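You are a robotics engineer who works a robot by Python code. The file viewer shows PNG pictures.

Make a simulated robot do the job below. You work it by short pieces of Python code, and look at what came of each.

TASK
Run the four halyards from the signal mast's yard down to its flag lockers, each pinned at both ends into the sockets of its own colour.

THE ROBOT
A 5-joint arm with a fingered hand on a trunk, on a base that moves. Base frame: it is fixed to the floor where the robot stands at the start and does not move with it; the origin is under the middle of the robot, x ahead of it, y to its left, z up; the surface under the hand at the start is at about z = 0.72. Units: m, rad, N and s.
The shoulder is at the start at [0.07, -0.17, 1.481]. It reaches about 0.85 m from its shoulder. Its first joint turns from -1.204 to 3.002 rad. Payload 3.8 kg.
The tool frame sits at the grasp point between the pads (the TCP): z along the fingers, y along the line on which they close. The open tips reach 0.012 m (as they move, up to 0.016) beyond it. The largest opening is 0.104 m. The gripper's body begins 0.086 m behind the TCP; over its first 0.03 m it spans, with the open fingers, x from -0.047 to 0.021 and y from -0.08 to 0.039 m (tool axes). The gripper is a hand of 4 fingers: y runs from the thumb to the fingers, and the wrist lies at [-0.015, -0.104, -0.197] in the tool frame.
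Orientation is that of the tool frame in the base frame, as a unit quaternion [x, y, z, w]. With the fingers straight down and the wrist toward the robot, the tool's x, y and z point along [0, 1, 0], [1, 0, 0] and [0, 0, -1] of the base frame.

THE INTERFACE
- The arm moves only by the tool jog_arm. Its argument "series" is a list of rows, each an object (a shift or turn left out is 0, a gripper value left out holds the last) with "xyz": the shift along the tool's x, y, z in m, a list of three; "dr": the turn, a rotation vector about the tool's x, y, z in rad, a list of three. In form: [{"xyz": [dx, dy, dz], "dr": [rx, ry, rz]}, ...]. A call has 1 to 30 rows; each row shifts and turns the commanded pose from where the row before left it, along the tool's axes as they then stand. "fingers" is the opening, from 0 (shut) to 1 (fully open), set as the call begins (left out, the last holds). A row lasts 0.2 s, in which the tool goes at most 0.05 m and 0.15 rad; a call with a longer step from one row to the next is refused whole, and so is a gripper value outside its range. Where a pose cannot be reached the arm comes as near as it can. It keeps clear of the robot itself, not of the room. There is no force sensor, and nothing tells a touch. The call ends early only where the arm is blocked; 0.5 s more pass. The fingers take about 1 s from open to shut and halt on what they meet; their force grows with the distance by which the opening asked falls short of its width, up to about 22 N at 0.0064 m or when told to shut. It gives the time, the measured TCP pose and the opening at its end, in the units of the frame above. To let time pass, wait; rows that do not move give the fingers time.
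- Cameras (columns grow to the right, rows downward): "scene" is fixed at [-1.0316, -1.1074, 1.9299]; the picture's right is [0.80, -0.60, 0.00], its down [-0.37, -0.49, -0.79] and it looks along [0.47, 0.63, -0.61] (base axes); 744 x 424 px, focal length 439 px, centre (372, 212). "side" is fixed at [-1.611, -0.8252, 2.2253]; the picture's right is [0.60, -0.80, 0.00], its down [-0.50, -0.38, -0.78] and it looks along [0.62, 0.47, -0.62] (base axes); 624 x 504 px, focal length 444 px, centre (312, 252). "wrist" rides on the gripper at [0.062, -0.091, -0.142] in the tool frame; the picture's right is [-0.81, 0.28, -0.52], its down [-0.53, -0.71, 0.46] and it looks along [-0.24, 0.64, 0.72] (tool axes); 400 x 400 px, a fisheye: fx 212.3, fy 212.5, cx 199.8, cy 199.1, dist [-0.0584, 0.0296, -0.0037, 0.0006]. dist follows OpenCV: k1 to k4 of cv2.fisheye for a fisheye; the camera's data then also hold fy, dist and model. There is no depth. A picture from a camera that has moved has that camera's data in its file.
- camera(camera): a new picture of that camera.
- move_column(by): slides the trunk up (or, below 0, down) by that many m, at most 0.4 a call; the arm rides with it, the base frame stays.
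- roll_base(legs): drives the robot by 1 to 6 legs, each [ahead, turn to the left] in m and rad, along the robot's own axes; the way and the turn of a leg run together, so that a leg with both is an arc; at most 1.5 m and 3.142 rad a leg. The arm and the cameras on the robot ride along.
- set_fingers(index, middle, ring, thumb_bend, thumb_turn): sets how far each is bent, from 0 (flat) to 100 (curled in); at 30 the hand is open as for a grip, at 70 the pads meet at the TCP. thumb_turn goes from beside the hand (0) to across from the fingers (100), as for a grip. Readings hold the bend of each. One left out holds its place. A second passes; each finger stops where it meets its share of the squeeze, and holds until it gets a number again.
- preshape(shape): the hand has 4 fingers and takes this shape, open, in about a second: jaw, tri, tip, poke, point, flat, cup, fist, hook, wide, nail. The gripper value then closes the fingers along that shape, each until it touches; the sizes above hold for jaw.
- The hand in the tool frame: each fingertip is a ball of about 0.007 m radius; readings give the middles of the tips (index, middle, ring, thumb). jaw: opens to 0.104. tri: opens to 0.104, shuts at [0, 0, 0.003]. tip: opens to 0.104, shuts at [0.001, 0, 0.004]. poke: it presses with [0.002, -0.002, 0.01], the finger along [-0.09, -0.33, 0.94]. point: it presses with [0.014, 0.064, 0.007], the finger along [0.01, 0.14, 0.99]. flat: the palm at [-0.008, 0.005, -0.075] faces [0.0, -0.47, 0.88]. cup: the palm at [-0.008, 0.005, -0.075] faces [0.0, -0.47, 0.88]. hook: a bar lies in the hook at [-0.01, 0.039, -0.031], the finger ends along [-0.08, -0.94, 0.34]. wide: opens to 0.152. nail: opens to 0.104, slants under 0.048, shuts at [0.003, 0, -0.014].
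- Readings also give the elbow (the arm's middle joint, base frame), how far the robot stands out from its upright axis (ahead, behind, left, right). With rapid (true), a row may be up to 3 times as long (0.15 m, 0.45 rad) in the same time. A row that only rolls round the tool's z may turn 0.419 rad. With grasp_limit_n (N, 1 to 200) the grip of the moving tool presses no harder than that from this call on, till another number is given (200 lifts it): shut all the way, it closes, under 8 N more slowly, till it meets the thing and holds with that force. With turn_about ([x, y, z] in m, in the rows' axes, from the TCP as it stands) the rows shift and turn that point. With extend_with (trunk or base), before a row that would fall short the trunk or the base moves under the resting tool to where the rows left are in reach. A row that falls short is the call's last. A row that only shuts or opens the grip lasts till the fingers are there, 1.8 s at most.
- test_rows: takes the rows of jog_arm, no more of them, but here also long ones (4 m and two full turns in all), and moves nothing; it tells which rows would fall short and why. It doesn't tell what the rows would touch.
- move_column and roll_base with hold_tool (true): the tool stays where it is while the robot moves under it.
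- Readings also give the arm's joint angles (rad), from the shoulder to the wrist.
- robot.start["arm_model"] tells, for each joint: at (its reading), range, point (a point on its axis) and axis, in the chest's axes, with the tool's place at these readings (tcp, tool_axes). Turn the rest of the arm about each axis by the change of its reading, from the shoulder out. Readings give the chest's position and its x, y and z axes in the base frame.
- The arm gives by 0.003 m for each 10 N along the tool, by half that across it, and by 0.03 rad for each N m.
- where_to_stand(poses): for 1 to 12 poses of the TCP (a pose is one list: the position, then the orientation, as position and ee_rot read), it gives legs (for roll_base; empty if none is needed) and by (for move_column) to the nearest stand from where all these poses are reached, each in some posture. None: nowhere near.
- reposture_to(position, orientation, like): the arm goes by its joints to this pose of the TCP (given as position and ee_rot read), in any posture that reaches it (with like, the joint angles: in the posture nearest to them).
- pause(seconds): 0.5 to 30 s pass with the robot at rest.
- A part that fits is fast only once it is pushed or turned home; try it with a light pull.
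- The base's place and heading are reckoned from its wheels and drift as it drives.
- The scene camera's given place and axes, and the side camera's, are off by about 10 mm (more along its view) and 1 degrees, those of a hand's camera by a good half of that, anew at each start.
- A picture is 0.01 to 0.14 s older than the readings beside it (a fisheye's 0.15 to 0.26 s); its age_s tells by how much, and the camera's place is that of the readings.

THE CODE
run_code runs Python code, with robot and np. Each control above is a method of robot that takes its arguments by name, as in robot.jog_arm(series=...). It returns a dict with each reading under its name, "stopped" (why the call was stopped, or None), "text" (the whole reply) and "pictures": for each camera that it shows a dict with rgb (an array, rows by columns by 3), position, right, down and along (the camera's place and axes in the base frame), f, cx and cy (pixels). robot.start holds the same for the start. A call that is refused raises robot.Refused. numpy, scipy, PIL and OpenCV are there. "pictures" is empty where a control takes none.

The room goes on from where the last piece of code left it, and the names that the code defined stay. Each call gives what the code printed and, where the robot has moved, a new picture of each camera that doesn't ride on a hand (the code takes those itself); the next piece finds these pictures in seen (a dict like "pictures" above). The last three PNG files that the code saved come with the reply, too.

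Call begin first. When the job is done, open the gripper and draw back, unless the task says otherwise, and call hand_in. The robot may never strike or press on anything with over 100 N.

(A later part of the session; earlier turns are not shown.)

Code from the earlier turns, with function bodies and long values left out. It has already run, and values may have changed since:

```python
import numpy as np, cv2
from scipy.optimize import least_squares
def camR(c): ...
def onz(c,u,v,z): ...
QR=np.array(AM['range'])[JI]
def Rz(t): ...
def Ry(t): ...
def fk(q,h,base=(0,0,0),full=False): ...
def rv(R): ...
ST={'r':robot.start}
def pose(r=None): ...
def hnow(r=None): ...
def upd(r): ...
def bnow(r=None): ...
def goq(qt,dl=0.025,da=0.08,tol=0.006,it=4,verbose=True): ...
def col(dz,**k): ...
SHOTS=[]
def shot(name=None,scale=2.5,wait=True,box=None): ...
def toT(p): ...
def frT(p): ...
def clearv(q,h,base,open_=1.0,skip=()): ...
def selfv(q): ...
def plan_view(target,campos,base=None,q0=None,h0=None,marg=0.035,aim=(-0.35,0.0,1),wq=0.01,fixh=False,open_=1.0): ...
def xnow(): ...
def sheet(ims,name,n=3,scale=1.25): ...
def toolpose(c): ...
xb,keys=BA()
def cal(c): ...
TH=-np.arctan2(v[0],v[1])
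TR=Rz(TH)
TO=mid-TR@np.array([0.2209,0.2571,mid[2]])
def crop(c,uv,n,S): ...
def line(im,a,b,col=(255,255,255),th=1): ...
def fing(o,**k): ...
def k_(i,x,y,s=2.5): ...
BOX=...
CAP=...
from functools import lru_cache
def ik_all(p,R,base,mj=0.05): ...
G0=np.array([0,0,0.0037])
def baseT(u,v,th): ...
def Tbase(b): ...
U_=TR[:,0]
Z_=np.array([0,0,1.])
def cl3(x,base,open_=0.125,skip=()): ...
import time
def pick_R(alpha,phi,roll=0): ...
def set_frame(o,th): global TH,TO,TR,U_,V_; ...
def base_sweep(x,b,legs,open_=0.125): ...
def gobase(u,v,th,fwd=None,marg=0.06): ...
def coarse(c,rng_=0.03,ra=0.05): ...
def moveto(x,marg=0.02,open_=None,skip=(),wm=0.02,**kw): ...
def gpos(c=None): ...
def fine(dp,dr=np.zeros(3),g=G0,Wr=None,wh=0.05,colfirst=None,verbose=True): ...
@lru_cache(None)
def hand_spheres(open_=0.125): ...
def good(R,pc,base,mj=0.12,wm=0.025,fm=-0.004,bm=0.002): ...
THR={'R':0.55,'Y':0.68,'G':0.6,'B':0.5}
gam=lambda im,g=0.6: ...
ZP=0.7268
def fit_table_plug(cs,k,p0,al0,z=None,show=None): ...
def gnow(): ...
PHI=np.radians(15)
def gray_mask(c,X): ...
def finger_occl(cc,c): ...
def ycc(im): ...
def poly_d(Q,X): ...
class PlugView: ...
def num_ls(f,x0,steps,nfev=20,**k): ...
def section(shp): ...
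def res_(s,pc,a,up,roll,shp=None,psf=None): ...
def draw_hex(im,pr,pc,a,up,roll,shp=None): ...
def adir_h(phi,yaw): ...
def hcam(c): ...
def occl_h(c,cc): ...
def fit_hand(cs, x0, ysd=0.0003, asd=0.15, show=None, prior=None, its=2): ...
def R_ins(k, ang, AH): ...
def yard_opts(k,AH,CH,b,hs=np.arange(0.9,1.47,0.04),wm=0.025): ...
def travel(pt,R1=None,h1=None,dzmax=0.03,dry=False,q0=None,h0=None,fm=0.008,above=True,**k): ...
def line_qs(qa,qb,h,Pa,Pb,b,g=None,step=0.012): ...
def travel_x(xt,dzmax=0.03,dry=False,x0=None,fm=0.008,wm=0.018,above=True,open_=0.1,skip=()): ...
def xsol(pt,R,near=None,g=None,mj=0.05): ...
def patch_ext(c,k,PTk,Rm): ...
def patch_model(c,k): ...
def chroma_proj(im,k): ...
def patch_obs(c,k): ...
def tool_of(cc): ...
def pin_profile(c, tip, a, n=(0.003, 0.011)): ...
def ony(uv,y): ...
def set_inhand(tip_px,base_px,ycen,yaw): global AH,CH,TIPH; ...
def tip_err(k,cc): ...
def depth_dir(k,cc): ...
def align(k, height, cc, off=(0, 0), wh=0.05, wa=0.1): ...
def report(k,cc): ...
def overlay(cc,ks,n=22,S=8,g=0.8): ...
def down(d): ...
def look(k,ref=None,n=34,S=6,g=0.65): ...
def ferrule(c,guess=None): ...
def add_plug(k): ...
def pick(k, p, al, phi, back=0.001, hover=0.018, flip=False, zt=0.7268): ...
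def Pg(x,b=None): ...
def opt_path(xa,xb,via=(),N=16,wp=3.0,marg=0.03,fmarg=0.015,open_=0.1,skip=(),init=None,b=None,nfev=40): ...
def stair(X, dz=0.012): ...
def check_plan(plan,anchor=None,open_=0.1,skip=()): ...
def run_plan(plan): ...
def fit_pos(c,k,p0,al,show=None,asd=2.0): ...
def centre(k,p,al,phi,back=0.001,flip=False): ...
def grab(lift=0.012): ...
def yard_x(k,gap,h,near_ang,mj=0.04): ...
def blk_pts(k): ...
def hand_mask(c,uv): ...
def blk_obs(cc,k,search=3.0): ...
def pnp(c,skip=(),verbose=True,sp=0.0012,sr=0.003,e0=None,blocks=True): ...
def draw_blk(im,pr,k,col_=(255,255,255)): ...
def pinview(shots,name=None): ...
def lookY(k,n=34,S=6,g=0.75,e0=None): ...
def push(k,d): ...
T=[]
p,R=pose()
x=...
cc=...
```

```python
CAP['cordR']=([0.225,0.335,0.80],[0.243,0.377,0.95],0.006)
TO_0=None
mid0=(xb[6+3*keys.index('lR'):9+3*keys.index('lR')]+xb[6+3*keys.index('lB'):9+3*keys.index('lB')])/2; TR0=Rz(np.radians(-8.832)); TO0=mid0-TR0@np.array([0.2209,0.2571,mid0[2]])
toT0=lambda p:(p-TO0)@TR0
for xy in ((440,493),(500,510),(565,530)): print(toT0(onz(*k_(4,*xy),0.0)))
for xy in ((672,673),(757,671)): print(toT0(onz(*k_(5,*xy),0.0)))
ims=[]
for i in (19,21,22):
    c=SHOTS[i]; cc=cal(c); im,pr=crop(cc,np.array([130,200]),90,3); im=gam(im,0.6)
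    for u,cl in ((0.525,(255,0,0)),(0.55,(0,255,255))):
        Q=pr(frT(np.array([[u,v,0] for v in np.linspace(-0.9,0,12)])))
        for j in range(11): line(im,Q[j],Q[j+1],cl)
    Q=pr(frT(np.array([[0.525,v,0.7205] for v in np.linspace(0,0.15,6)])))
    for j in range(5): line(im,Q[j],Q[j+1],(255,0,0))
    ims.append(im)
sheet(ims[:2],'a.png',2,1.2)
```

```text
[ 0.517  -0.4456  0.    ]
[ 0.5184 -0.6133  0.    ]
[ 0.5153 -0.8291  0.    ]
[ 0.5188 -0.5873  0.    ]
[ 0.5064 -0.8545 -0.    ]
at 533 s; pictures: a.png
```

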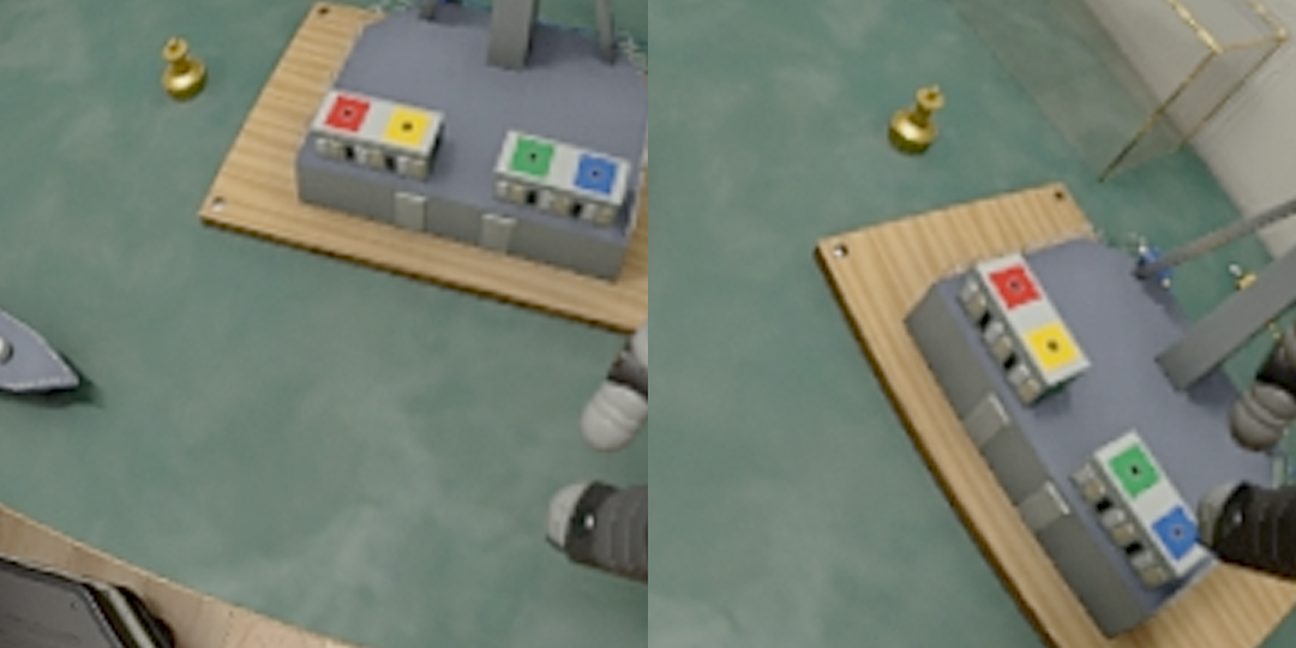

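```python
BOX['wall']=([0.53,-2,0],[1,3,3])
LEGS=np.array([[0.04,0.04],[0.46,0.04],[0.04,0.99],[0.46,0.99]])
def base_ok(u,v): return np.linalg.norm(LEGS-[u,v],axis=1).min()>0.39 and u<0.14 and (u<-0.19 or v<-0.22)
def reach(pt,al,ph,b,skip=('wall',),wm=0.03,emin=0.45):
    R=pick_R(al,np.radians(ph)); o=[]
    for x in ik_all(frT(pt)-R@G0,R,b,0.1):
        c=cl3(x,b,0.24,skip); c2=cl3(x,b,0.24)
        if x[2]>emin and x[5]<1.40 and x[5]>0.93 and c[0]>-0.004 and c[1]>0.002 and c2[2]>wm and c[3]>0.04: o.append(x)
    return o
t0=time.time()
for u in (-0.30,-0.25,-0.20,-0.1,0.0):
  for v in (-0.45,-0.35,-0.25,-0.15,0.25,0.32,0.40):
    if not base_ok(u,v): continue
    for th in (0,15,30,45,60,75,90,105):
        b=baseT(u,v,th); y=[ph for ph in (0,8,15) if reach([0.47,0.055,0.729],95,ph,b)]; bl=[ph for ph in (0,8,15) if reach([0.39,0.094,0.729],90,ph,b)]
        if y: print(u,v,th,'Y',y,reach([0.47,0.055,0.729],95,y[-1],b)[0].round(2),'B',bl)
print(time.time()-t0)
```

```text
-0.3 -0.25 45 Y [15] [ 0.99  0.24  0.59 -0.91  0.63  1.08] B []
-0.3 0.25 30 Y [8, 15] [-0.93  2.15  1.17  0.32  2.65  0.97] B [15]
-0.3 0.25 45 Y [8, 15] [-0.95  1.72  1.07  0.27  2.43  1.07] B [15]
-0.3 0.25 60 Y [8, 15] [-0.89  1.34  0.78  0.39  2.26  1.14] B [8, 15]
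-0.3 0.32 30 Y [8, 15] [-0.92  2.05  1.    0.5   2.55  0.96] B [15]
-0.3 0.32 45 Y [8, 15] [-0.93  1.64  0.86  0.48  2.35  1.06] B [15]
-0.3 0.4 30 Y [8] [-1.    2.01  0.78  0.62  2.44  0.95] B [15]
-0.25 -0.45 75 Y [15] [ 1.05  0.6   0.74 -1.23  0.87  0.96] B []
-0.25 -0.35 60 Y [15] [ 0.86  0.4   0.96 -1.21  0.83  1.03] B []
-0.25 -0.35 75 Y [0] [ 0.71  0.65  0.88 -1.25  0.87  1.09] B [15]
-0.25 -0.25 60 Y [8] [ 0.6   0.45  0.79 -0.88  0.85  1.21] B [15]
-0.25 0.32 30 Y [8, 15] [-0.91  1.91  1.23  0.27  2.41  1.03] B [8, 15]
-0.25 0.32 45 Y [8, 15] [-0.9   1.49  1.03  0.31  2.2   1.13] B [8, 15]
-0.25 0.32 60 Y [8, 15] [-0.8   1.16  0.62  0.53  2.05  1.19] B [15]
-0.25 0.4 30 Y [8, 15] [-0.9   1.83  0.98  0.52  2.33  1.01] B [15]
-0.25 0.4 45 Y [15] [-0.89  1.46  0.73  0.61  2.16  1.1 ] B [15]
-0.2 -0.45 75 Y [15] [ 0.8   0.54  0.96 -1.23  1.02  1.04] B []
-0.2 -0.45 90 Y [0] [ 0.7   0.75  0.63 -1.12  1.05  1.13] B [8, 15]
-0.2 -0.35 75 Y [0, 8, 15] [ 0.55  0.52  0.53 -0.59  1.14  1.27] B [15]
-0.2 0.4 15 Y [8, 15] [-0.82  2.13  1.27  0.42  2.43  0.95] B [8, 15]
-0.2 0.4 30 Y [0, 8, 15] [-0.89  1.68  1.15  0.35  2.18  1.08] B [8, 15]
-0.2 0.4 45 Y [8, 15] [-0.85  1.31  0.84  0.49  2.01  1.16] B [15]
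-0.1 -0.45 90 Y [0, 8, 15] [ 0.29  0.62  0.99 -0.96  1.49  1.23] B [15]
-0.1 -0.35 75 Y [8, 15] [ 0.21  0.53  1.48 -1.24  1.32  1.17] B []
-0.1 -0.35 90 Y [0, 8, 15] [-0.01  0.65  1.07 -0.8   1.66  1.3 ] B [8, 15]
-0.1 -0.35 105 Y [15] [-0.11  0.69  0.66 -0.47  1.94  1.37] B [8, 15]
0.0 -0.45 90 Y [8, 15] [ 0.19  0.63  1.65 -1.54  1.55  1.12] B []
0.0 -0.45 105 Y [0, 8, 15] [-0.08  0.69  1.19 -1.02  1.92  1.29] B [8, 15]
0.0 -0.35 90 Y [0, 8, 15] [-0.19  0.69  1.75 -1.33  1.78  1.2 ] B []
0.0 -0.35 105 Y [0, 8, 15] [-0.45  0.77  1.47 -1.03  2.18  1.29] B [8, 15]
1.6481502056121826
at 533 s; pictures: none, as the robot has not moved
```

```python
def reloc2(c,wide=False):
    # move the table frame so that this picture fits
    if wide: coarse(cal(c),0.03,0.04)
    for it in range(2):
        cc=pnp(c,sp=0.01,sr=0.02,verbose=(it==1)); c0=cal(c)
        dR=camR(c0)@camR(cc).T; a=np.arctan2(dR[1,0]-dR[0,1],dR[0,0]+dR[1,1]); piv=frT([0.24,0.257,0.87]); pn=dR@(piv-cc['position'])+c0['position']; d=pn-piv; d[2]=0
        set_frame(Rz(a)@(TO-piv)+piv+d,TH+a)
    print('base now',Tbase(bnow())); return cc
def fixheading(th,tol=2.5):
    for i in range(2):
        e=np.radians(th-Tbase(bnow())[2])
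        if abs(e)<np.radians(tol): break
        if base_sweep(xnow(),bnow(),[[0,e]])[0]<0.05: print('turn not clear'); break
        upd(robot.roll_base(legs=[[0,float(e)]])); print('heading',Tbase(bnow()))
XTRAVEL=np.array([-0.5,1.6,1.9,0.0,1.7,1.48])
if moveto(XTRAVEL,marg=0.04) and gobase(-0.28,0.30,45):
    fixheading(45)
    x=plan_view(frT([0.26,0.20,0.85]),frT([0.03,0.16,1.0]),aim=(-0.35,-0.3,1),q0=[-0.7,0.9,1.7,-0.3,2.0],marg=0.07,wq=0.02,open_=0.24)
    if moveto(x,marg=0.05):
        c=shot('a.png',2); cc=reloc2(c,wide=True)
```

```text
legs [[0.0, 1.329], [-0.188, 0.0], [0.0, -1.015]] (0.1393, 'top', 13)
base [-0.2726  0.2946 44.2749] None
view q [-0.7596  0.3572  1.4103  0.0328  2.319   1.4869] cam [0.0431 0.1493 1.0063] tcp [0.0681 0.2118 0.843 ] dist 0.272 aimerr 12 (0.1002, 'table', 25)
coarse (np.float64(1.3884947513943562), np.float64(6.938893903907228e-18), array([0.006, 0.   , 0.   ]))
 pnp [('yYh', [0.0, 0.0]), ('yGh', [-0.1, -0.1]), ('lYh', [0.1, -0.0]), ('lGh', [0.1, -0.0]), ('lBh', [-0.2, 0.1])] {'yG': 15} edge rms 0.17 e [ 0.  -0.  -0.2  0.8  0.6 -0.3 -0.1]
base now [-0.2789  0.2964 44.0188]
at 559 s; pictures: scene, side, a.png
```

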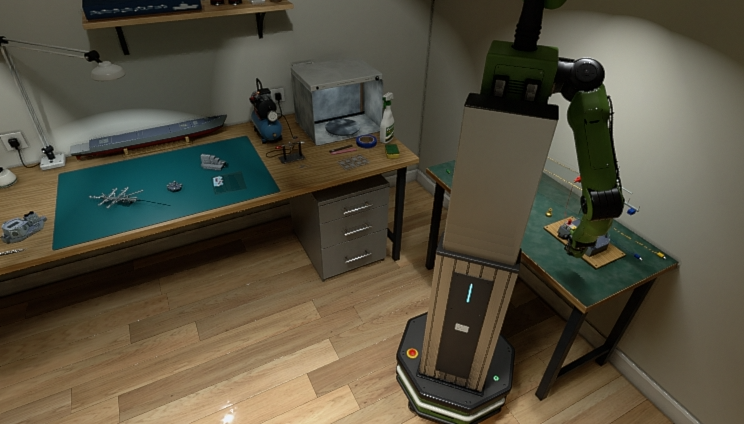

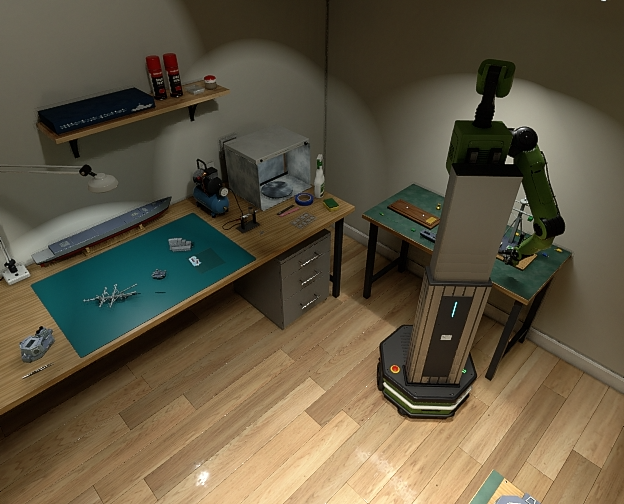

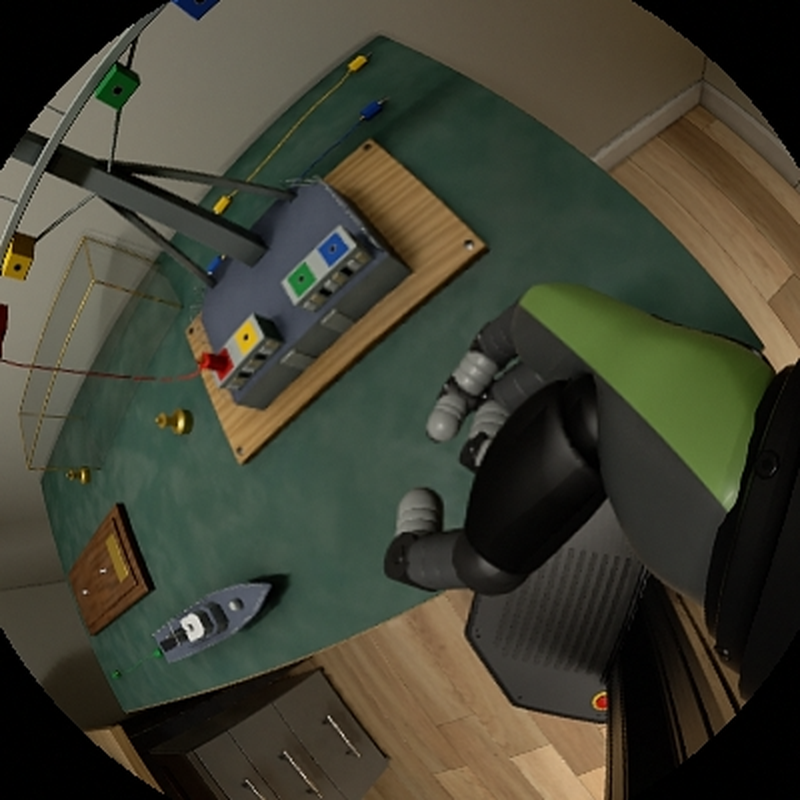

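```python
T=[]
py,aly=fit_table_plug([cc],'Y',frT([0.4814,0.055,ZP]),-85,z=ZP,show=T)
r=upd(robot.preshape(shape='point')); print(r['fingertips'])
PTIP=np.array(r['fingertips'][0])
def xtip(pt,R,g):
    xs=[x for x in ik_all(frT(pt)-R@g,R,bnow(),0.06) if x[5]>0.93 and x[5]<1.45]; return xs
for al in (90,100):
  for ph in (8,12,16):
    R=pick_R(al,np.radians(ph))
    print(al,ph,[[(x.round(2).tolist(),np.round(cl3(x,bnow(),0.1),3).tolist()) for x in xtip([u,0.055,0.730],R,PTIP)] for u in (0.50,0.455)])
```

```text
plug [0.4774 0.0536 0.7269] alpha -91.7 res 0.19
[[0.0141, 0.0661, -0.0011], [-0.0105, -0.0069, -0.055], [-0.0261, -0.0103, -0.0597], [0.0234, 0.0379, -0.0232]]
90 8 [[([-1.01, 1.59, 1.21, 0.02, 2.31, 1.15], [0.014, 0.027, 0.064, 0.334])], [([-0.95, 1.45, 1.32, -0.09, 2.16, 1.19], [0.014, 0.027, 0.068, 0.331])]]
90 12 [[([-0.95, 1.54, 1.17, 0.1, 2.28, 1.15], [0.013, 0.025, 0.076, 0.333])], [([-0.9, 1.4, 1.27, -0.0, 2.13, 1.19], [0.013, 0.025, 0.071, 0.329])]]
90 16 [[([-0.9, 1.5, 1.13, 0.18, 2.27, 1.15], [0.012, 0.023, 0.089, 0.333])], [([-0.86, 1.35, 1.22, 0.09, 2.12, 1.19], [0.012, 0.023, 0.076, 0.326])]]
100 8 [[([-0.95, 1.56, 1.09, 0.23, 2.12, 1.14], [0.014, 0.027, 0.088, 0.334])], [([-0.92, 1.42, 1.2, 0.12, 1.98, 1.19], [0.014, 0.027, 0.083, 0.33])]]
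100 12 [[([-0.91, 1.53, 1.04, 0.33, 2.13, 1.13], [0.013, 0.025, 0.097, 0.333])], [([-0.89, 1.4, 1.14, 0.22, 1.99, 1.18], [0.013, 0.025, 0.088, 0.329])]]
100 16 [[([-0.88, 1.51, 0.99, 0.42, 2.14, 1.12], [0.012, 0.023, 0.105, 0.333])], [([-0.86, 1.38, 1.09, 0.32, 2.01, 1.18], [0.012, 0.023, 0.095, 0.327])]]
at 561 s; pictures: scene, side
```

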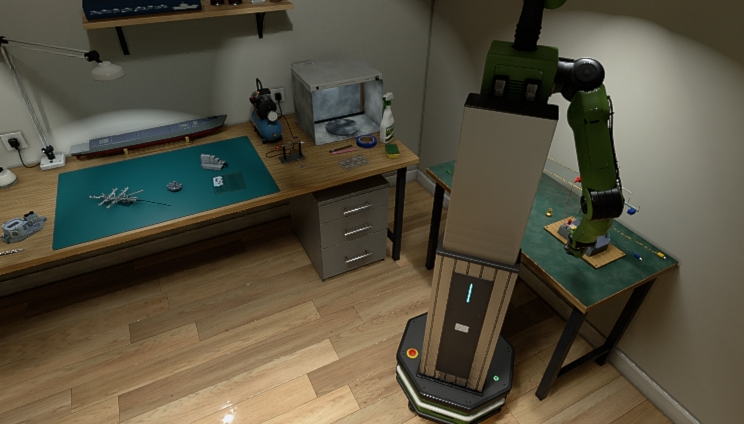

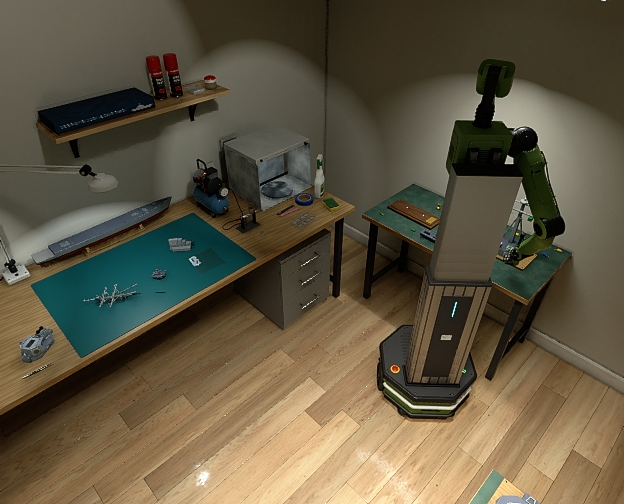

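```python
hs_nail=hand_spheres
@lru_cache(None)
def hs_point(open_=0.1):
    S=hs_nail(0.1).copy(); S[0]=[0.014,0.066,-0.001,0.007]
    S[2:10]=np.vstack([np.linspace([0.014,0.065,-0.01,0.008],[0.014,0.058,-0.04,0.009],4),np.linspace([0.013,0.05,-0.05,0.01],[0.01,0.025,-0.075,0.013],4)]); S[1]=[0.023,0.038,-0.023,0.009]; return S
hand_spheres=hs_point
Rp=pick_R(92,np.radians(12)); xh=xtip([0.497,0.056,0.762],Rp,PTIP)[0]; print(xh,cl3(xh,bnow()))
X=opt_path(xnow(),xh,via=[[0.2,0.03,0.83],[0.36,0.03,0.80]],N=16,wp=1.0,marg=0.04,fmarg=0.025); pl=stair(X,0.02); cm,PP=check_plan(pl)
if cm.min()>0.018 and run_plan(pl):
    goq(xh[:5]); c=shot('a.png',2); T=[]; py,aly=fit_table_plug([cal(c)],'Y',frT([0.4814,0.055,ZP]),-85,z=ZP,show=T); p,R=toolpose(c); print('tip',toT(p+R@c['tips'][0]))
```

```text
[-0.938   1.5293  1.1566  0.1309  2.2399  1.1829] (np.float64(0.025956041251162194), np.float64(0.05604658068876174), np.float64(0.06454473892733528), np.float64(0.33331103286809877))
plan: legs 16 clear [0.018 0.04  0.036 0.112] box [0.061 0.029 0.757] [0.431 0.201 0.864]
at 561 s; pictures: none, as the robot has not moved
```

```python
if run_plan(pl):
    goq(xh[:5]); c=shot('a.png',2); T=[]; py,aly=fit_table_plug([cal(c)],'Y',frT([0.4814,0.055,ZP]),-85,z=ZP,show=T); p,R=toolpose(c); print('tip',toT(p+R@c['tips'][0]))
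```

```text
plug [0.4787 0.0538 0.7269] alpha -87.3 res 0.68
tip [0.492  0.0563 0.7601]
at 592 s; pictures: scene, side, a.png
```

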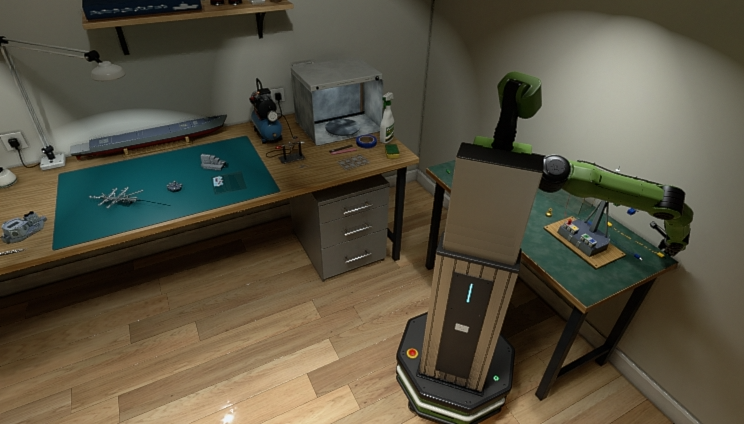

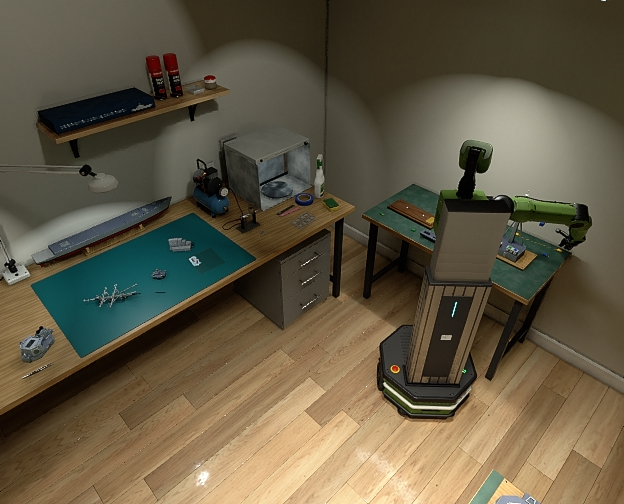

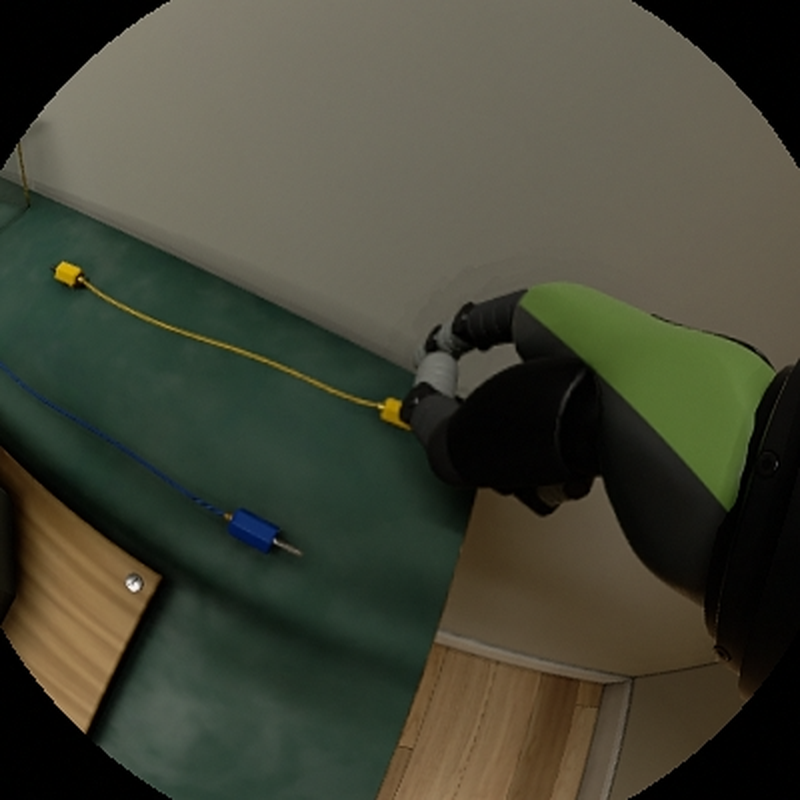

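```python
tipw=lambda c:toT(toolpose(c)[0]+toolpose(c)[1]@c['tips'][0])
t_=tipw(c); fine(TR@np.array([0.498-t_[0],0.0535-t_[1],0]),g=PTIP,Wr=0.02*np.eye(3),wh=1); c=shot(); t_=tipw(c); print(t_)
col(0.7305-t_[2]); c=shot(); print(tipw(c)); ims=[c['rgb'][120:300,100:280]]
for i in range(3):
    fine(-U_*0.014,g=PTIP,Wr=0.02*np.eye(3),wh=1,verbose=False); c=shot(); print(tipw(c)); ims.append(c['rgb'][120:300,100:280])
fine(U_*0.004,g=PTIP,Wr=0.02*np.eye(3),wh=1,verbose=False); col(0.04); fine(-U_*0.02,g=PTIP,Wr=0.02*np.eye(3),wh=1,verbose=False); c=shot(); ims.append(c['rgb'][120:300,100:280])
sheet([gam(i,0.8) for i in ims],'a.png',5,1.4)
```

```text
fine dq [-0.0438  0.0455  0.0249 -0.0705  0.0607 -0.0003] left [-0.2433  0.0346  0.2652] [-2.3  0.2 -2.1]
[0.4977 0.0546 0.7609]
[0.4976 0.0528 0.7301]
[0.4824 0.053  0.7297]
[0.4697 0.0524 0.7285]
[0.4563 0.0517 0.7294]
at 603 s; pictures: scene, side, a.png
```

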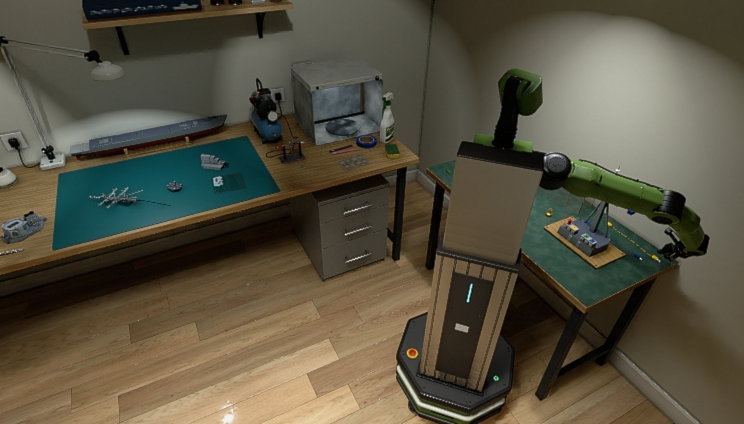

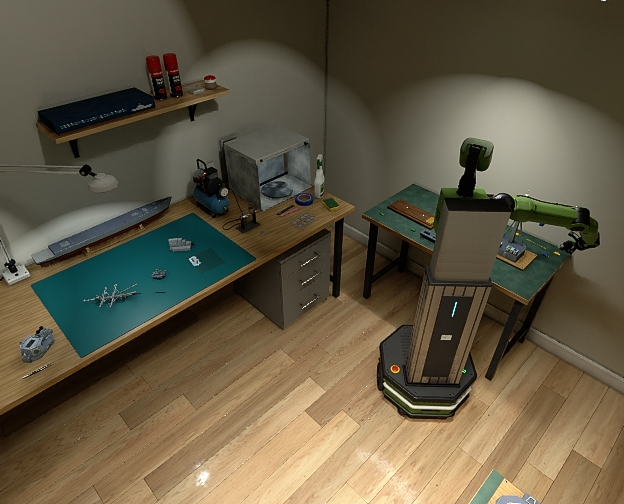

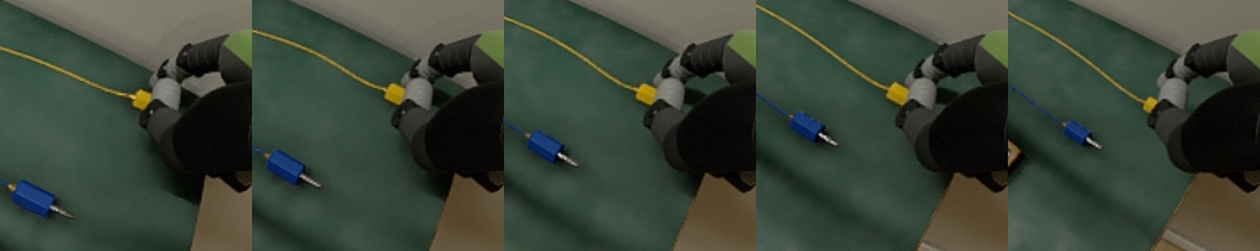

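```python
xh=xtip([0.455,0.05,0.785],pick_R(92,np.radians(12)),PTIP)[0]; print(xnow(),xh,cl3(xh,bnow()))
if moveto(xh,marg=0.02):
    hand_spheres=hs_nail; print(cl3(xnow(),bnow(),1.0))
    upd(robot.preshape(shape='nail')); fing(0.24)
    c=shot('a.png',1.5); T=[]; py,aly=fit_table_plug([cal(c)],'Y',frT([0.443,0.054,ZP]),-85,z=ZP,show=T); sheet(T,'b.png',1,1)
    for ph in (8,12,15): print(ph,[(x.round(2),np.round(cl3(x,bnow(),0.24),3)) for x in good(pick_R(aly+180,np.radians(ph)),np.r_[py[:2],0.729],bnow(),mj=0.04,bm=-0.005,wm=0.015)])
```

```text
[-0.939   1.463   0.972   0.6     2.145   1.1928] [-0.8962  1.3877  1.2267  0.0561  2.0924  1.2469] (np.float64(0.058109285571955056), np.float64(0.07967553938901208), np.float64(0.039842737159699104), np.float64(0.3279365635229066))
(np.float64(0.06687612828340994), np.float64(0.07817519280781261), np.float64(0.04071255697265196), np.float64(0.3277031498215098))
plug [0.4426 0.0551 0.7269] alpha -83.3 res 0.58
8 [(array([-0.98,  1.61,  1.17,  0.12,  2.23,  1.13]), array([0.002, 0.014, 0.065, 0.333]))]
12 [(array([-0.93,  1.58,  1.13,  0.21,  2.22,  1.12]), array([0.002, 0.013, 0.075, 0.334]))]
15 [(array([-0.9 ,  1.55,  1.1 ,  0.27,  2.22,  1.12]), array([0.002, 0.013, 0.082, 0.334]))]
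at 610 s; pictures: scene, side, a.png, b.png
```

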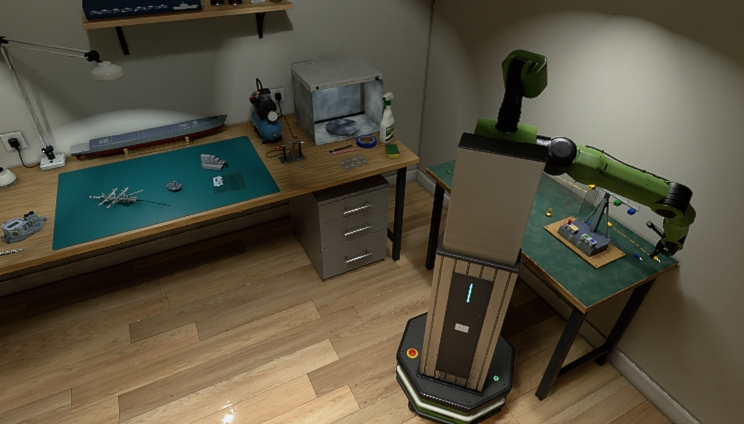

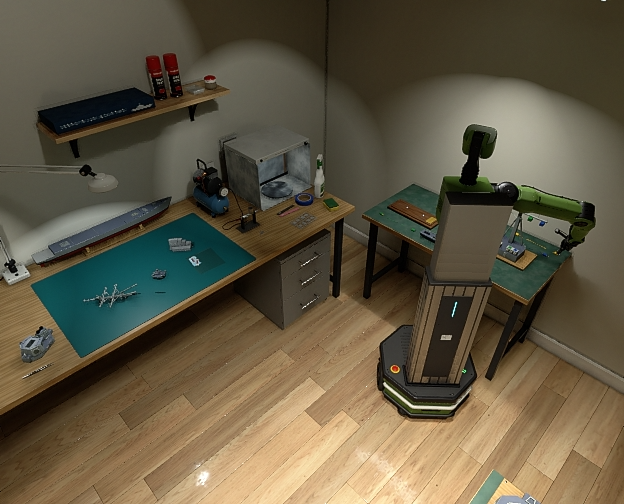

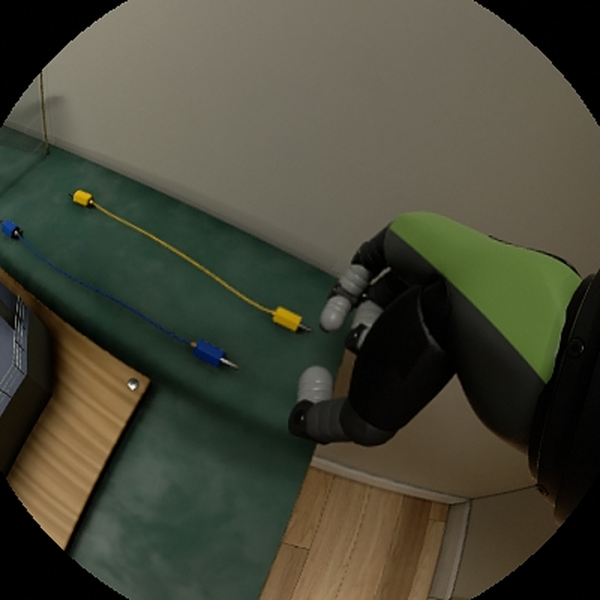

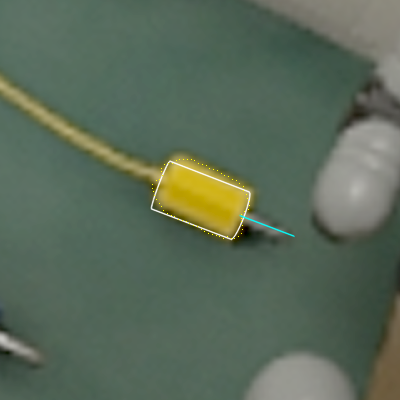

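```python
THR['Y']=0.86
py,aly=fit_table_plug([cal(c)],'Y',py,-85,z=ZP)
T=[]; ph=np.radians(12)
if pick('Y',py,aly,ph,flip=True) is not None:
    py,c=centre('Y',py,aly,ph,back=0,flip=True); T=T[-1:]
    print(grab()); T=[T[0],T[1],T[3]]
sheet(T,'a.png',3,0.8)
```

```text
plug [0.4429 0.055  0.7269] alpha -91.5 res 0.36
plug [0.4418 0.0535 0.7269] alpha -90.7 hand minus plug [ 0.7  2.1 19.2]
  fine dq [ 0.0051 -0.0087 -0.0013 -0.0013 -0.0097 -0.0075] left [-0.0171  0.0023  0.0187] [-0. -0. -0.]
plug [0.4423 0.0539 0.7269] alpha -90.9 hand minus plug [ 0.2  0.4 10.4]
touch w 0.0251 tips [ 0.0024  0.0203 -0.0143  0.0013 -0.0203 -0.0151] g [0.4424 0.0532 0.7282] 0.7287 h 1.1309
shut w 0.0085 tips [ 0.0031  0.0106 -0.0134  0.0026 -0.0135 -0.0151] g [0.4423 0.0533 0.7281] 0.7286 h 1.1308
up w 0.0061 tips [ 0.0042  0.009  -0.0123  0.0038 -0.0136 -0.0153] g [0.4417 0.0546 0.7468] 0.7462 h 1.1509
True
at 622 s; pictures: scene, side, a.png
```

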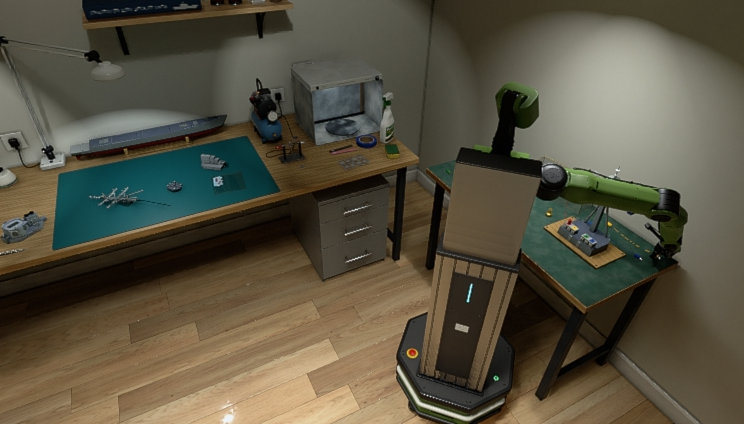

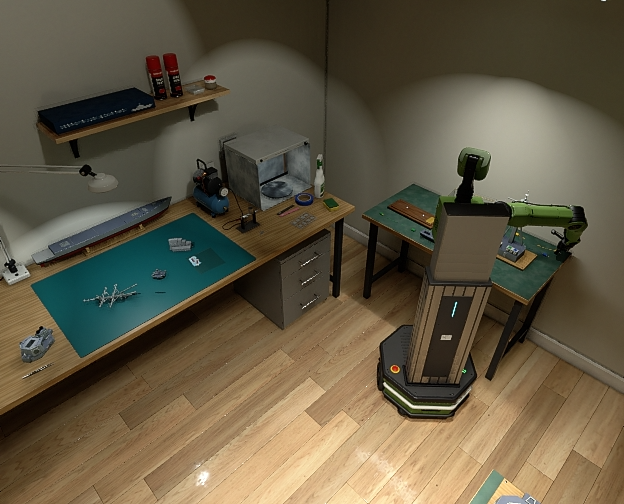

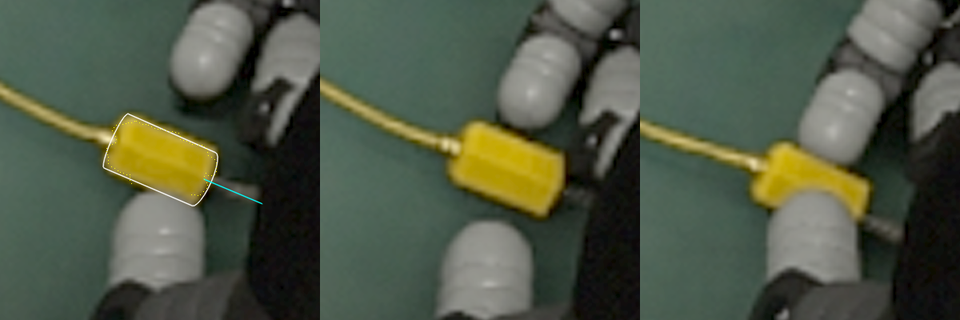

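```python
def xfree(pt,Rw=None,x0=None,h=None,marg=0.045,wr=0.02,wq=0.005):
    # a posture with the grasp point at pt; attitude and height are only wishes
    b=bnow(); x0=xnow() if x0 is None else np.array(x0); P_=frT(pt); h=x0[5] if h is None else h
    def f(x):
        p,R=fk(x[:5],x[5],b); v=clearv(x[:5],x[5],b,0.1)
        return np.r_[p+R@G0-P_,wr*(rv(R@Rw.T) if Rw is not None else np.zeros(3)),wq*(x[:5]-x0[:5]),0.02*(x[5]-h),min(v[-15:].min()-marg,0),min(v[:-15].min()-0.025,0),min(selfv(x[:5]).min()-0.06,0),0.3*min(x[2]-0.4,0)]
    lo=np.r_[QR[:,0]+0.08,0.93];hi=np.r_[QR[:,1]-0.08,1.48]
    x=least_squares(f,np.clip(np.r_[x0[:5],h],lo+1e-3,hi-1e-3),bounds=(lo,hi),max_nfev=60).x; p,R=fk(x[:5],x[5],b)
    print('xfree',x.round(2),toT(p+R@G0).round(3),'att',None if Rw is None else np.degrees(np.linalg.norm(rv(R@Rw.T))).round(),np.round(cl3(x,b,0.1),3)); return x
def go(xt,via=(),N=12,dz=0.02,anchor=None,need=0.018,dry=False,x0=None,**k):
    X=opt_path(xnow() if x0 is None else x0,xt,via,N,**k); pl=stair(X,dz); cm,PP=check_plan(pl,anchor,k.get('open_',0.1))
    c0=np.minimum(cl3(X[0],bnow(),0.1),cl3(X[-1],bnow(),0.1))
    if (cm[:2]<np.minimum(need,c0[:2]-0.003)).any() or cm[2]<need or cm[3]<0.03: print('NOT CLEAR'); return False
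    if dry: return True
    if not run_plan(pl): return False
    goq(xt[:5]); return True
print({al:[x.round(2).tolist() for x in good(pick_R(al,ph),frT([0.10,0.105,0.729]),bnow(),bm=-0.005)] for al in (80,90,105,120)})
xa=xfree([0.44,0.035,1.04],pick_R(90,ph),h=1.42)
xb2=xfree([0.12,0.06,1.04],pick_R(90,ph),x0=xa,h=1.46)
xc=xfree([0.105,0.335,1.03],pick_R(110,ph),x0=xb2,h=1.46)
go(xa,via=[[0.445,0.03,0.85]],dry=True,marg=0.04); go(xb2,x0=xa,via=[[0.30,0.02,1.05]],dry=True); go(xc,x0=xb2,dry=True)
```

```text
{80: [], 90: [], 105: [[-0.62, 0.47, 1.04, 0.2, 0.98, 1.42]], 120: [[-0.91, 0.72, 1.48, 0.12, 1.04, 1.33]]}
xfree [-0.97  1.56  1.14  0.12  2.31  1.44] [0.44  0.035 1.04 ] att 1.0 [0.043 0.049 0.139 0.334]
xfree [-1.07  1.1   1.14  1.16  1.89  1.48] [0.121 0.06  1.038] att 57.0 [0.13  0.132 0.257 0.296]
xfree [-0.79  0.62  2.2  -0.51  1.14  1.48] [0.105 0.335 1.03 ] att 16.0 [0.134 0.126 0.221 0.099]
plan: legs 16 clear [0.021 0.032 0.046 0.334] box [0.44  0.03  0.748] [0.445 0.055 1.04 ] 
plan: legs 4 clear [0.043 0.049 0.139 0.296] box [0.121 0.022 1.023] [0.44  0.06  1.059] 
plan: legs 2 clear [0.12  0.097 0.165 0.099] box [0.105 0.06  1.026] [0.121 0.335 1.038]
at 622 s; pictures: none, as the robot has not moved
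```

```python
ims=[]
ok=go(xa,via=[[0.445,0.03,0.85]],marg=0.04)
upd(robot.pause(seconds=2)); ims.append(shot()['rgb']); print(ST['r']['width'])
ok=ok and ST['r']['width']>0.002 and go(xb2,via=[[0.30,0.02,1.05]])
ims.append(shot()['rgb'])
ok=ok and go(xc)
upd(robot.pause(seconds=3)); ims.append(shot()['rgb']); print(ok,ST['r']['width'],gnow())
sheet(ims,'a.png',3,1)
```

```text
plan: legs 16 clear [0.021 0.032 0.046 0.334] box [0.44  0.03  0.748] [0.445 0.055 1.04 ] 
0.0056
plan: legs 4 clear [0.042 0.049 0.138 0.296] box [0.121 0.022 1.023] [0.44  0.06  1.059] 
plan: legs 2 clear [0.12  0.096 0.165 0.099] box [0.105 0.058 1.025] [0.12  0.334 1.037] 
True 0.006 [0.1049 0.3335 1.0297]
at 677 s; pictures: scene, side, a.png
```

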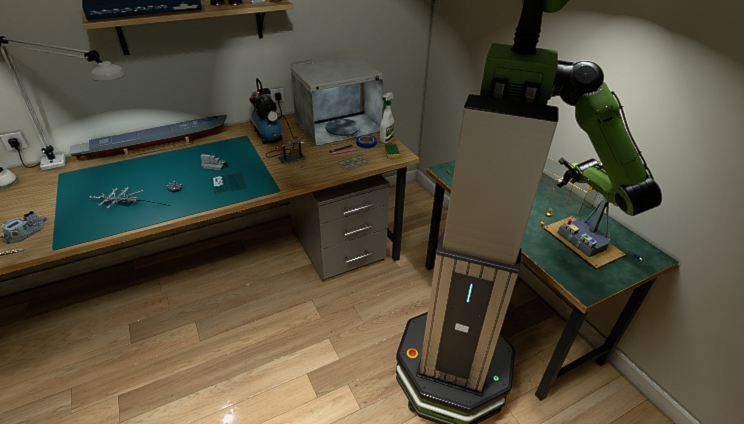

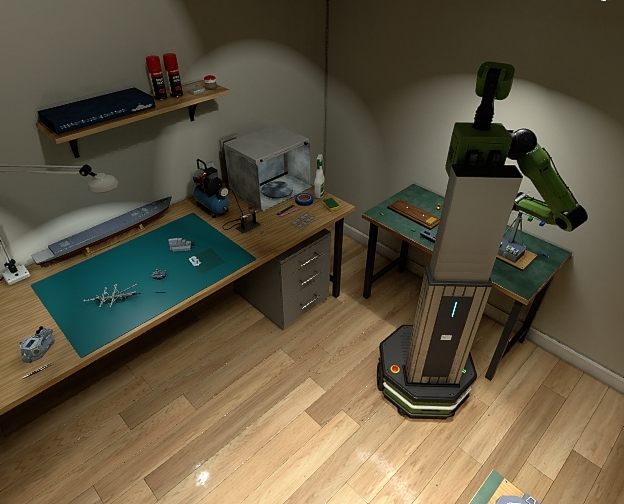

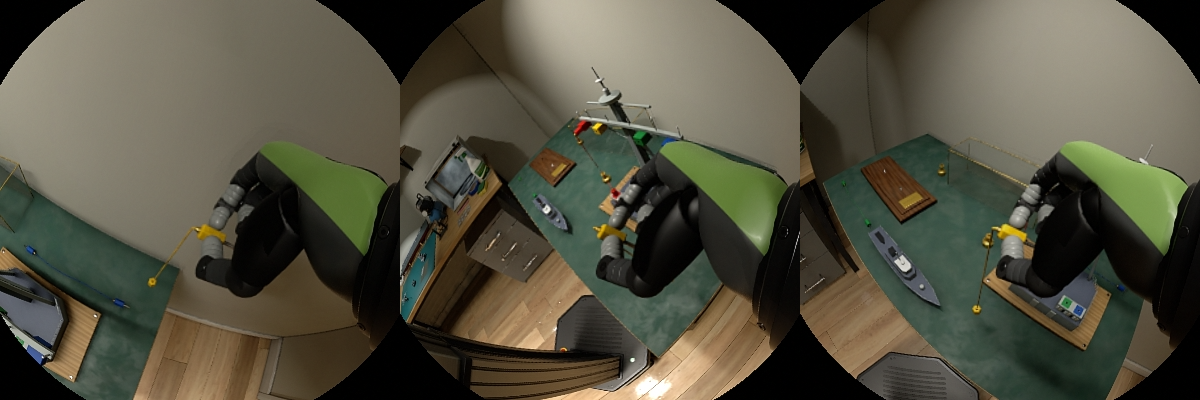

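```python
def lay(al_h,ph,u=0.103,v0=0.335):
    xe=good(pick_R(al_h,ph),frT([u,v0-0.235,0.729]),bnow(),bm=-0.005)[0]
    col(0.99-gnow()[2])
    x1=xfree([u,v0-0.095,0.92],pick_R(al_h,ph),h=(hnow()+xe[5])/2+0.02)
    if not go(x1,via=[[u,v0-0.035,0.965]],N=8,dz=0.01): return False
    if not go(xe+[0,0,0,0,0,0.025],via=[[u,v0-0.165,0.865],[u,v0-0.21,0.805]],N=12,dz=0.012): return False
    c=shot(); z=(gpos(c)[0][2]+gpos()[0][2])/2-TO[2]; col(0.7305-z); fing(0.24,grasp_limit_n=5); col(0.04); return True
if lay(115,ph):
    c=shot('a.png',1.5); T=[]; py,aly=fit_table_plug([cal(c)],'Y',frT([0.10,0.31,ZP]),90,z=ZP); pyT=toT(py)
    if moveto(XTRAVEL,marg=0.04) and gobase(-0.33,0.50,26): fixheading(26)
```

```text
xfree [-0.88  0.73  2.04 -0.52  1.12  1.44] [0.103 0.24  0.92 ] att 1.0 [0.131 0.108 0.211 0.12 ]
plan: legs 2 clear [0.114 0.108 0.212 0.098] box [0.103 0.24  0.923] [0.104 0.335 0.991] 
plan: legs 6 clear [0.028 0.039 0.146 0.12 ] box [0.103 0.098 0.755] [0.104 0.238 0.919] 
plug [0.1005 0.33   0.7269] alpha 193.3 res 0.2
legs [[0.0, 1.051], [0.209, 0.0], [0.0, -1.366]] (0.148, 'top', 13)
base [-0.3317  0.4971 24.474 ] None
at 720 s; pictures: scene, side, a.png
```

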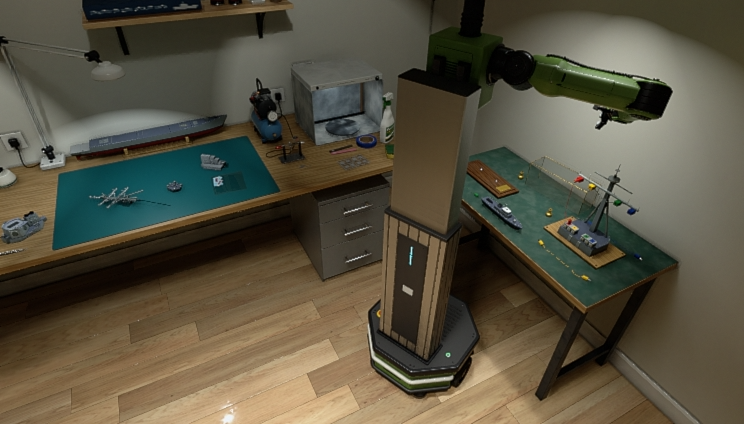

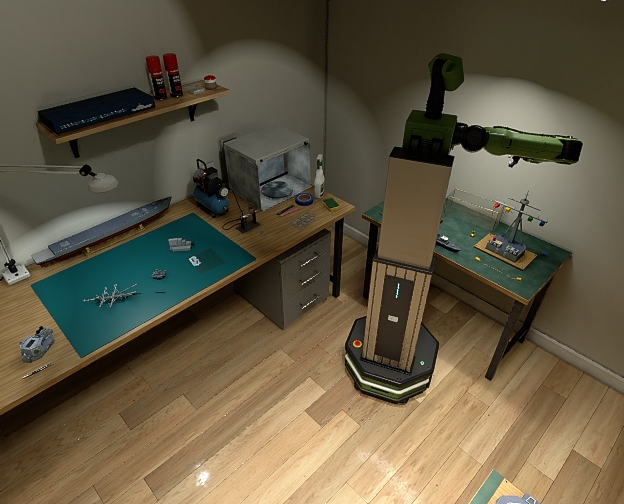

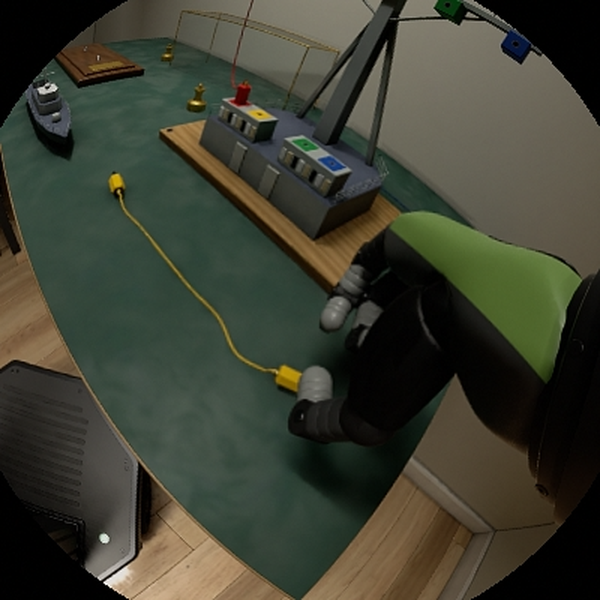

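```python
def view_reloc(name='a.png',tgt=(0.19,0.29,0.80),cam=(0.05,0.27,0.98),scale=1.5):
    x=plan_view(frT(tgt),frT(cam),aim=(-0.35,-0.2,1),q0=[-0.7,0.9,1.7,-0.3,2.0],marg=0.06,wq=0.02,open_=0.24)
    if not moveto(x,marg=0.045): return None
    c=shot(name,scale); reloc2(c,wide=True); return pnp(c,verbose=False)
cc=view_reloc()
T=[]; py,aly=fit_table_plug([cc],'Y',frT(pyT),90,z=ZP,show=T); sheet(T,'b.png',1,0.8)
print([(x.round(2),np.round(cl3(x,bnow(),0.24),3)) for x in good(pick_R(aly,PHI),np.r_[py[:2],0.729],bnow(),mj=0.04,bm=-0.005,wm=0.015)])
```

```text
view q [-0.9178  1.1739  1.9106 -0.585   2.0412  1.3217] cam [0.0463 0.2685 0.9782] tcp [0.1041 0.2181 0.8191] dist 0.23 aimerr 2 (0.0781, 'lockR', 4)
coarse (np.float64(1.443360090912346), np.float64(6.938893903907228e-18), array([-0.004, -0.002,  0.   ]))
 pnp [('yGh', [0.0, -0.0]), ('yBh', [-0.0, -0.0]), ('lYh', [0.0, 0.0]), ('lGh', [0.0, 0.0]), ('lBh', [-0.0, -0.0])] {'yB': 18} edge rms 0.16 e [-0.1 -0.2 -0.3  1.  -0.6  0.3 -0.1]
base now [-0.3299  0.4954 25.0123]
Traceback (most recent call last):
  File "code98", line 7, in <module>
    T=[]; py,aly=fit_table_plug([cc],'Y',frT(pyT),90,z=ZP,show=T); sheet(T,'b.png',1,0.8)
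                 ~~~~~~~~~~~~~~^^^^^^^^^^^^^^^^^^^^^^^^^^^^^^^^^^
  File "code43", line 6, in fit_table_plug
    L=[None]; o=_ftp(cs,k,p0,al0,z,L); show.extend(L[1:]); return o
                ~~~~^^^^^^^^^^^^^^^^^
  File "code42", line 19, in fit_table_plug
    c,e=E[-1]; p0=onz(c,*e.mean(0),ZP)
                         ^^^^^^
AttributeError: 'NoneType' object has no attribute 'mean'
at 729 s; pictures: scene, side, a.png
```

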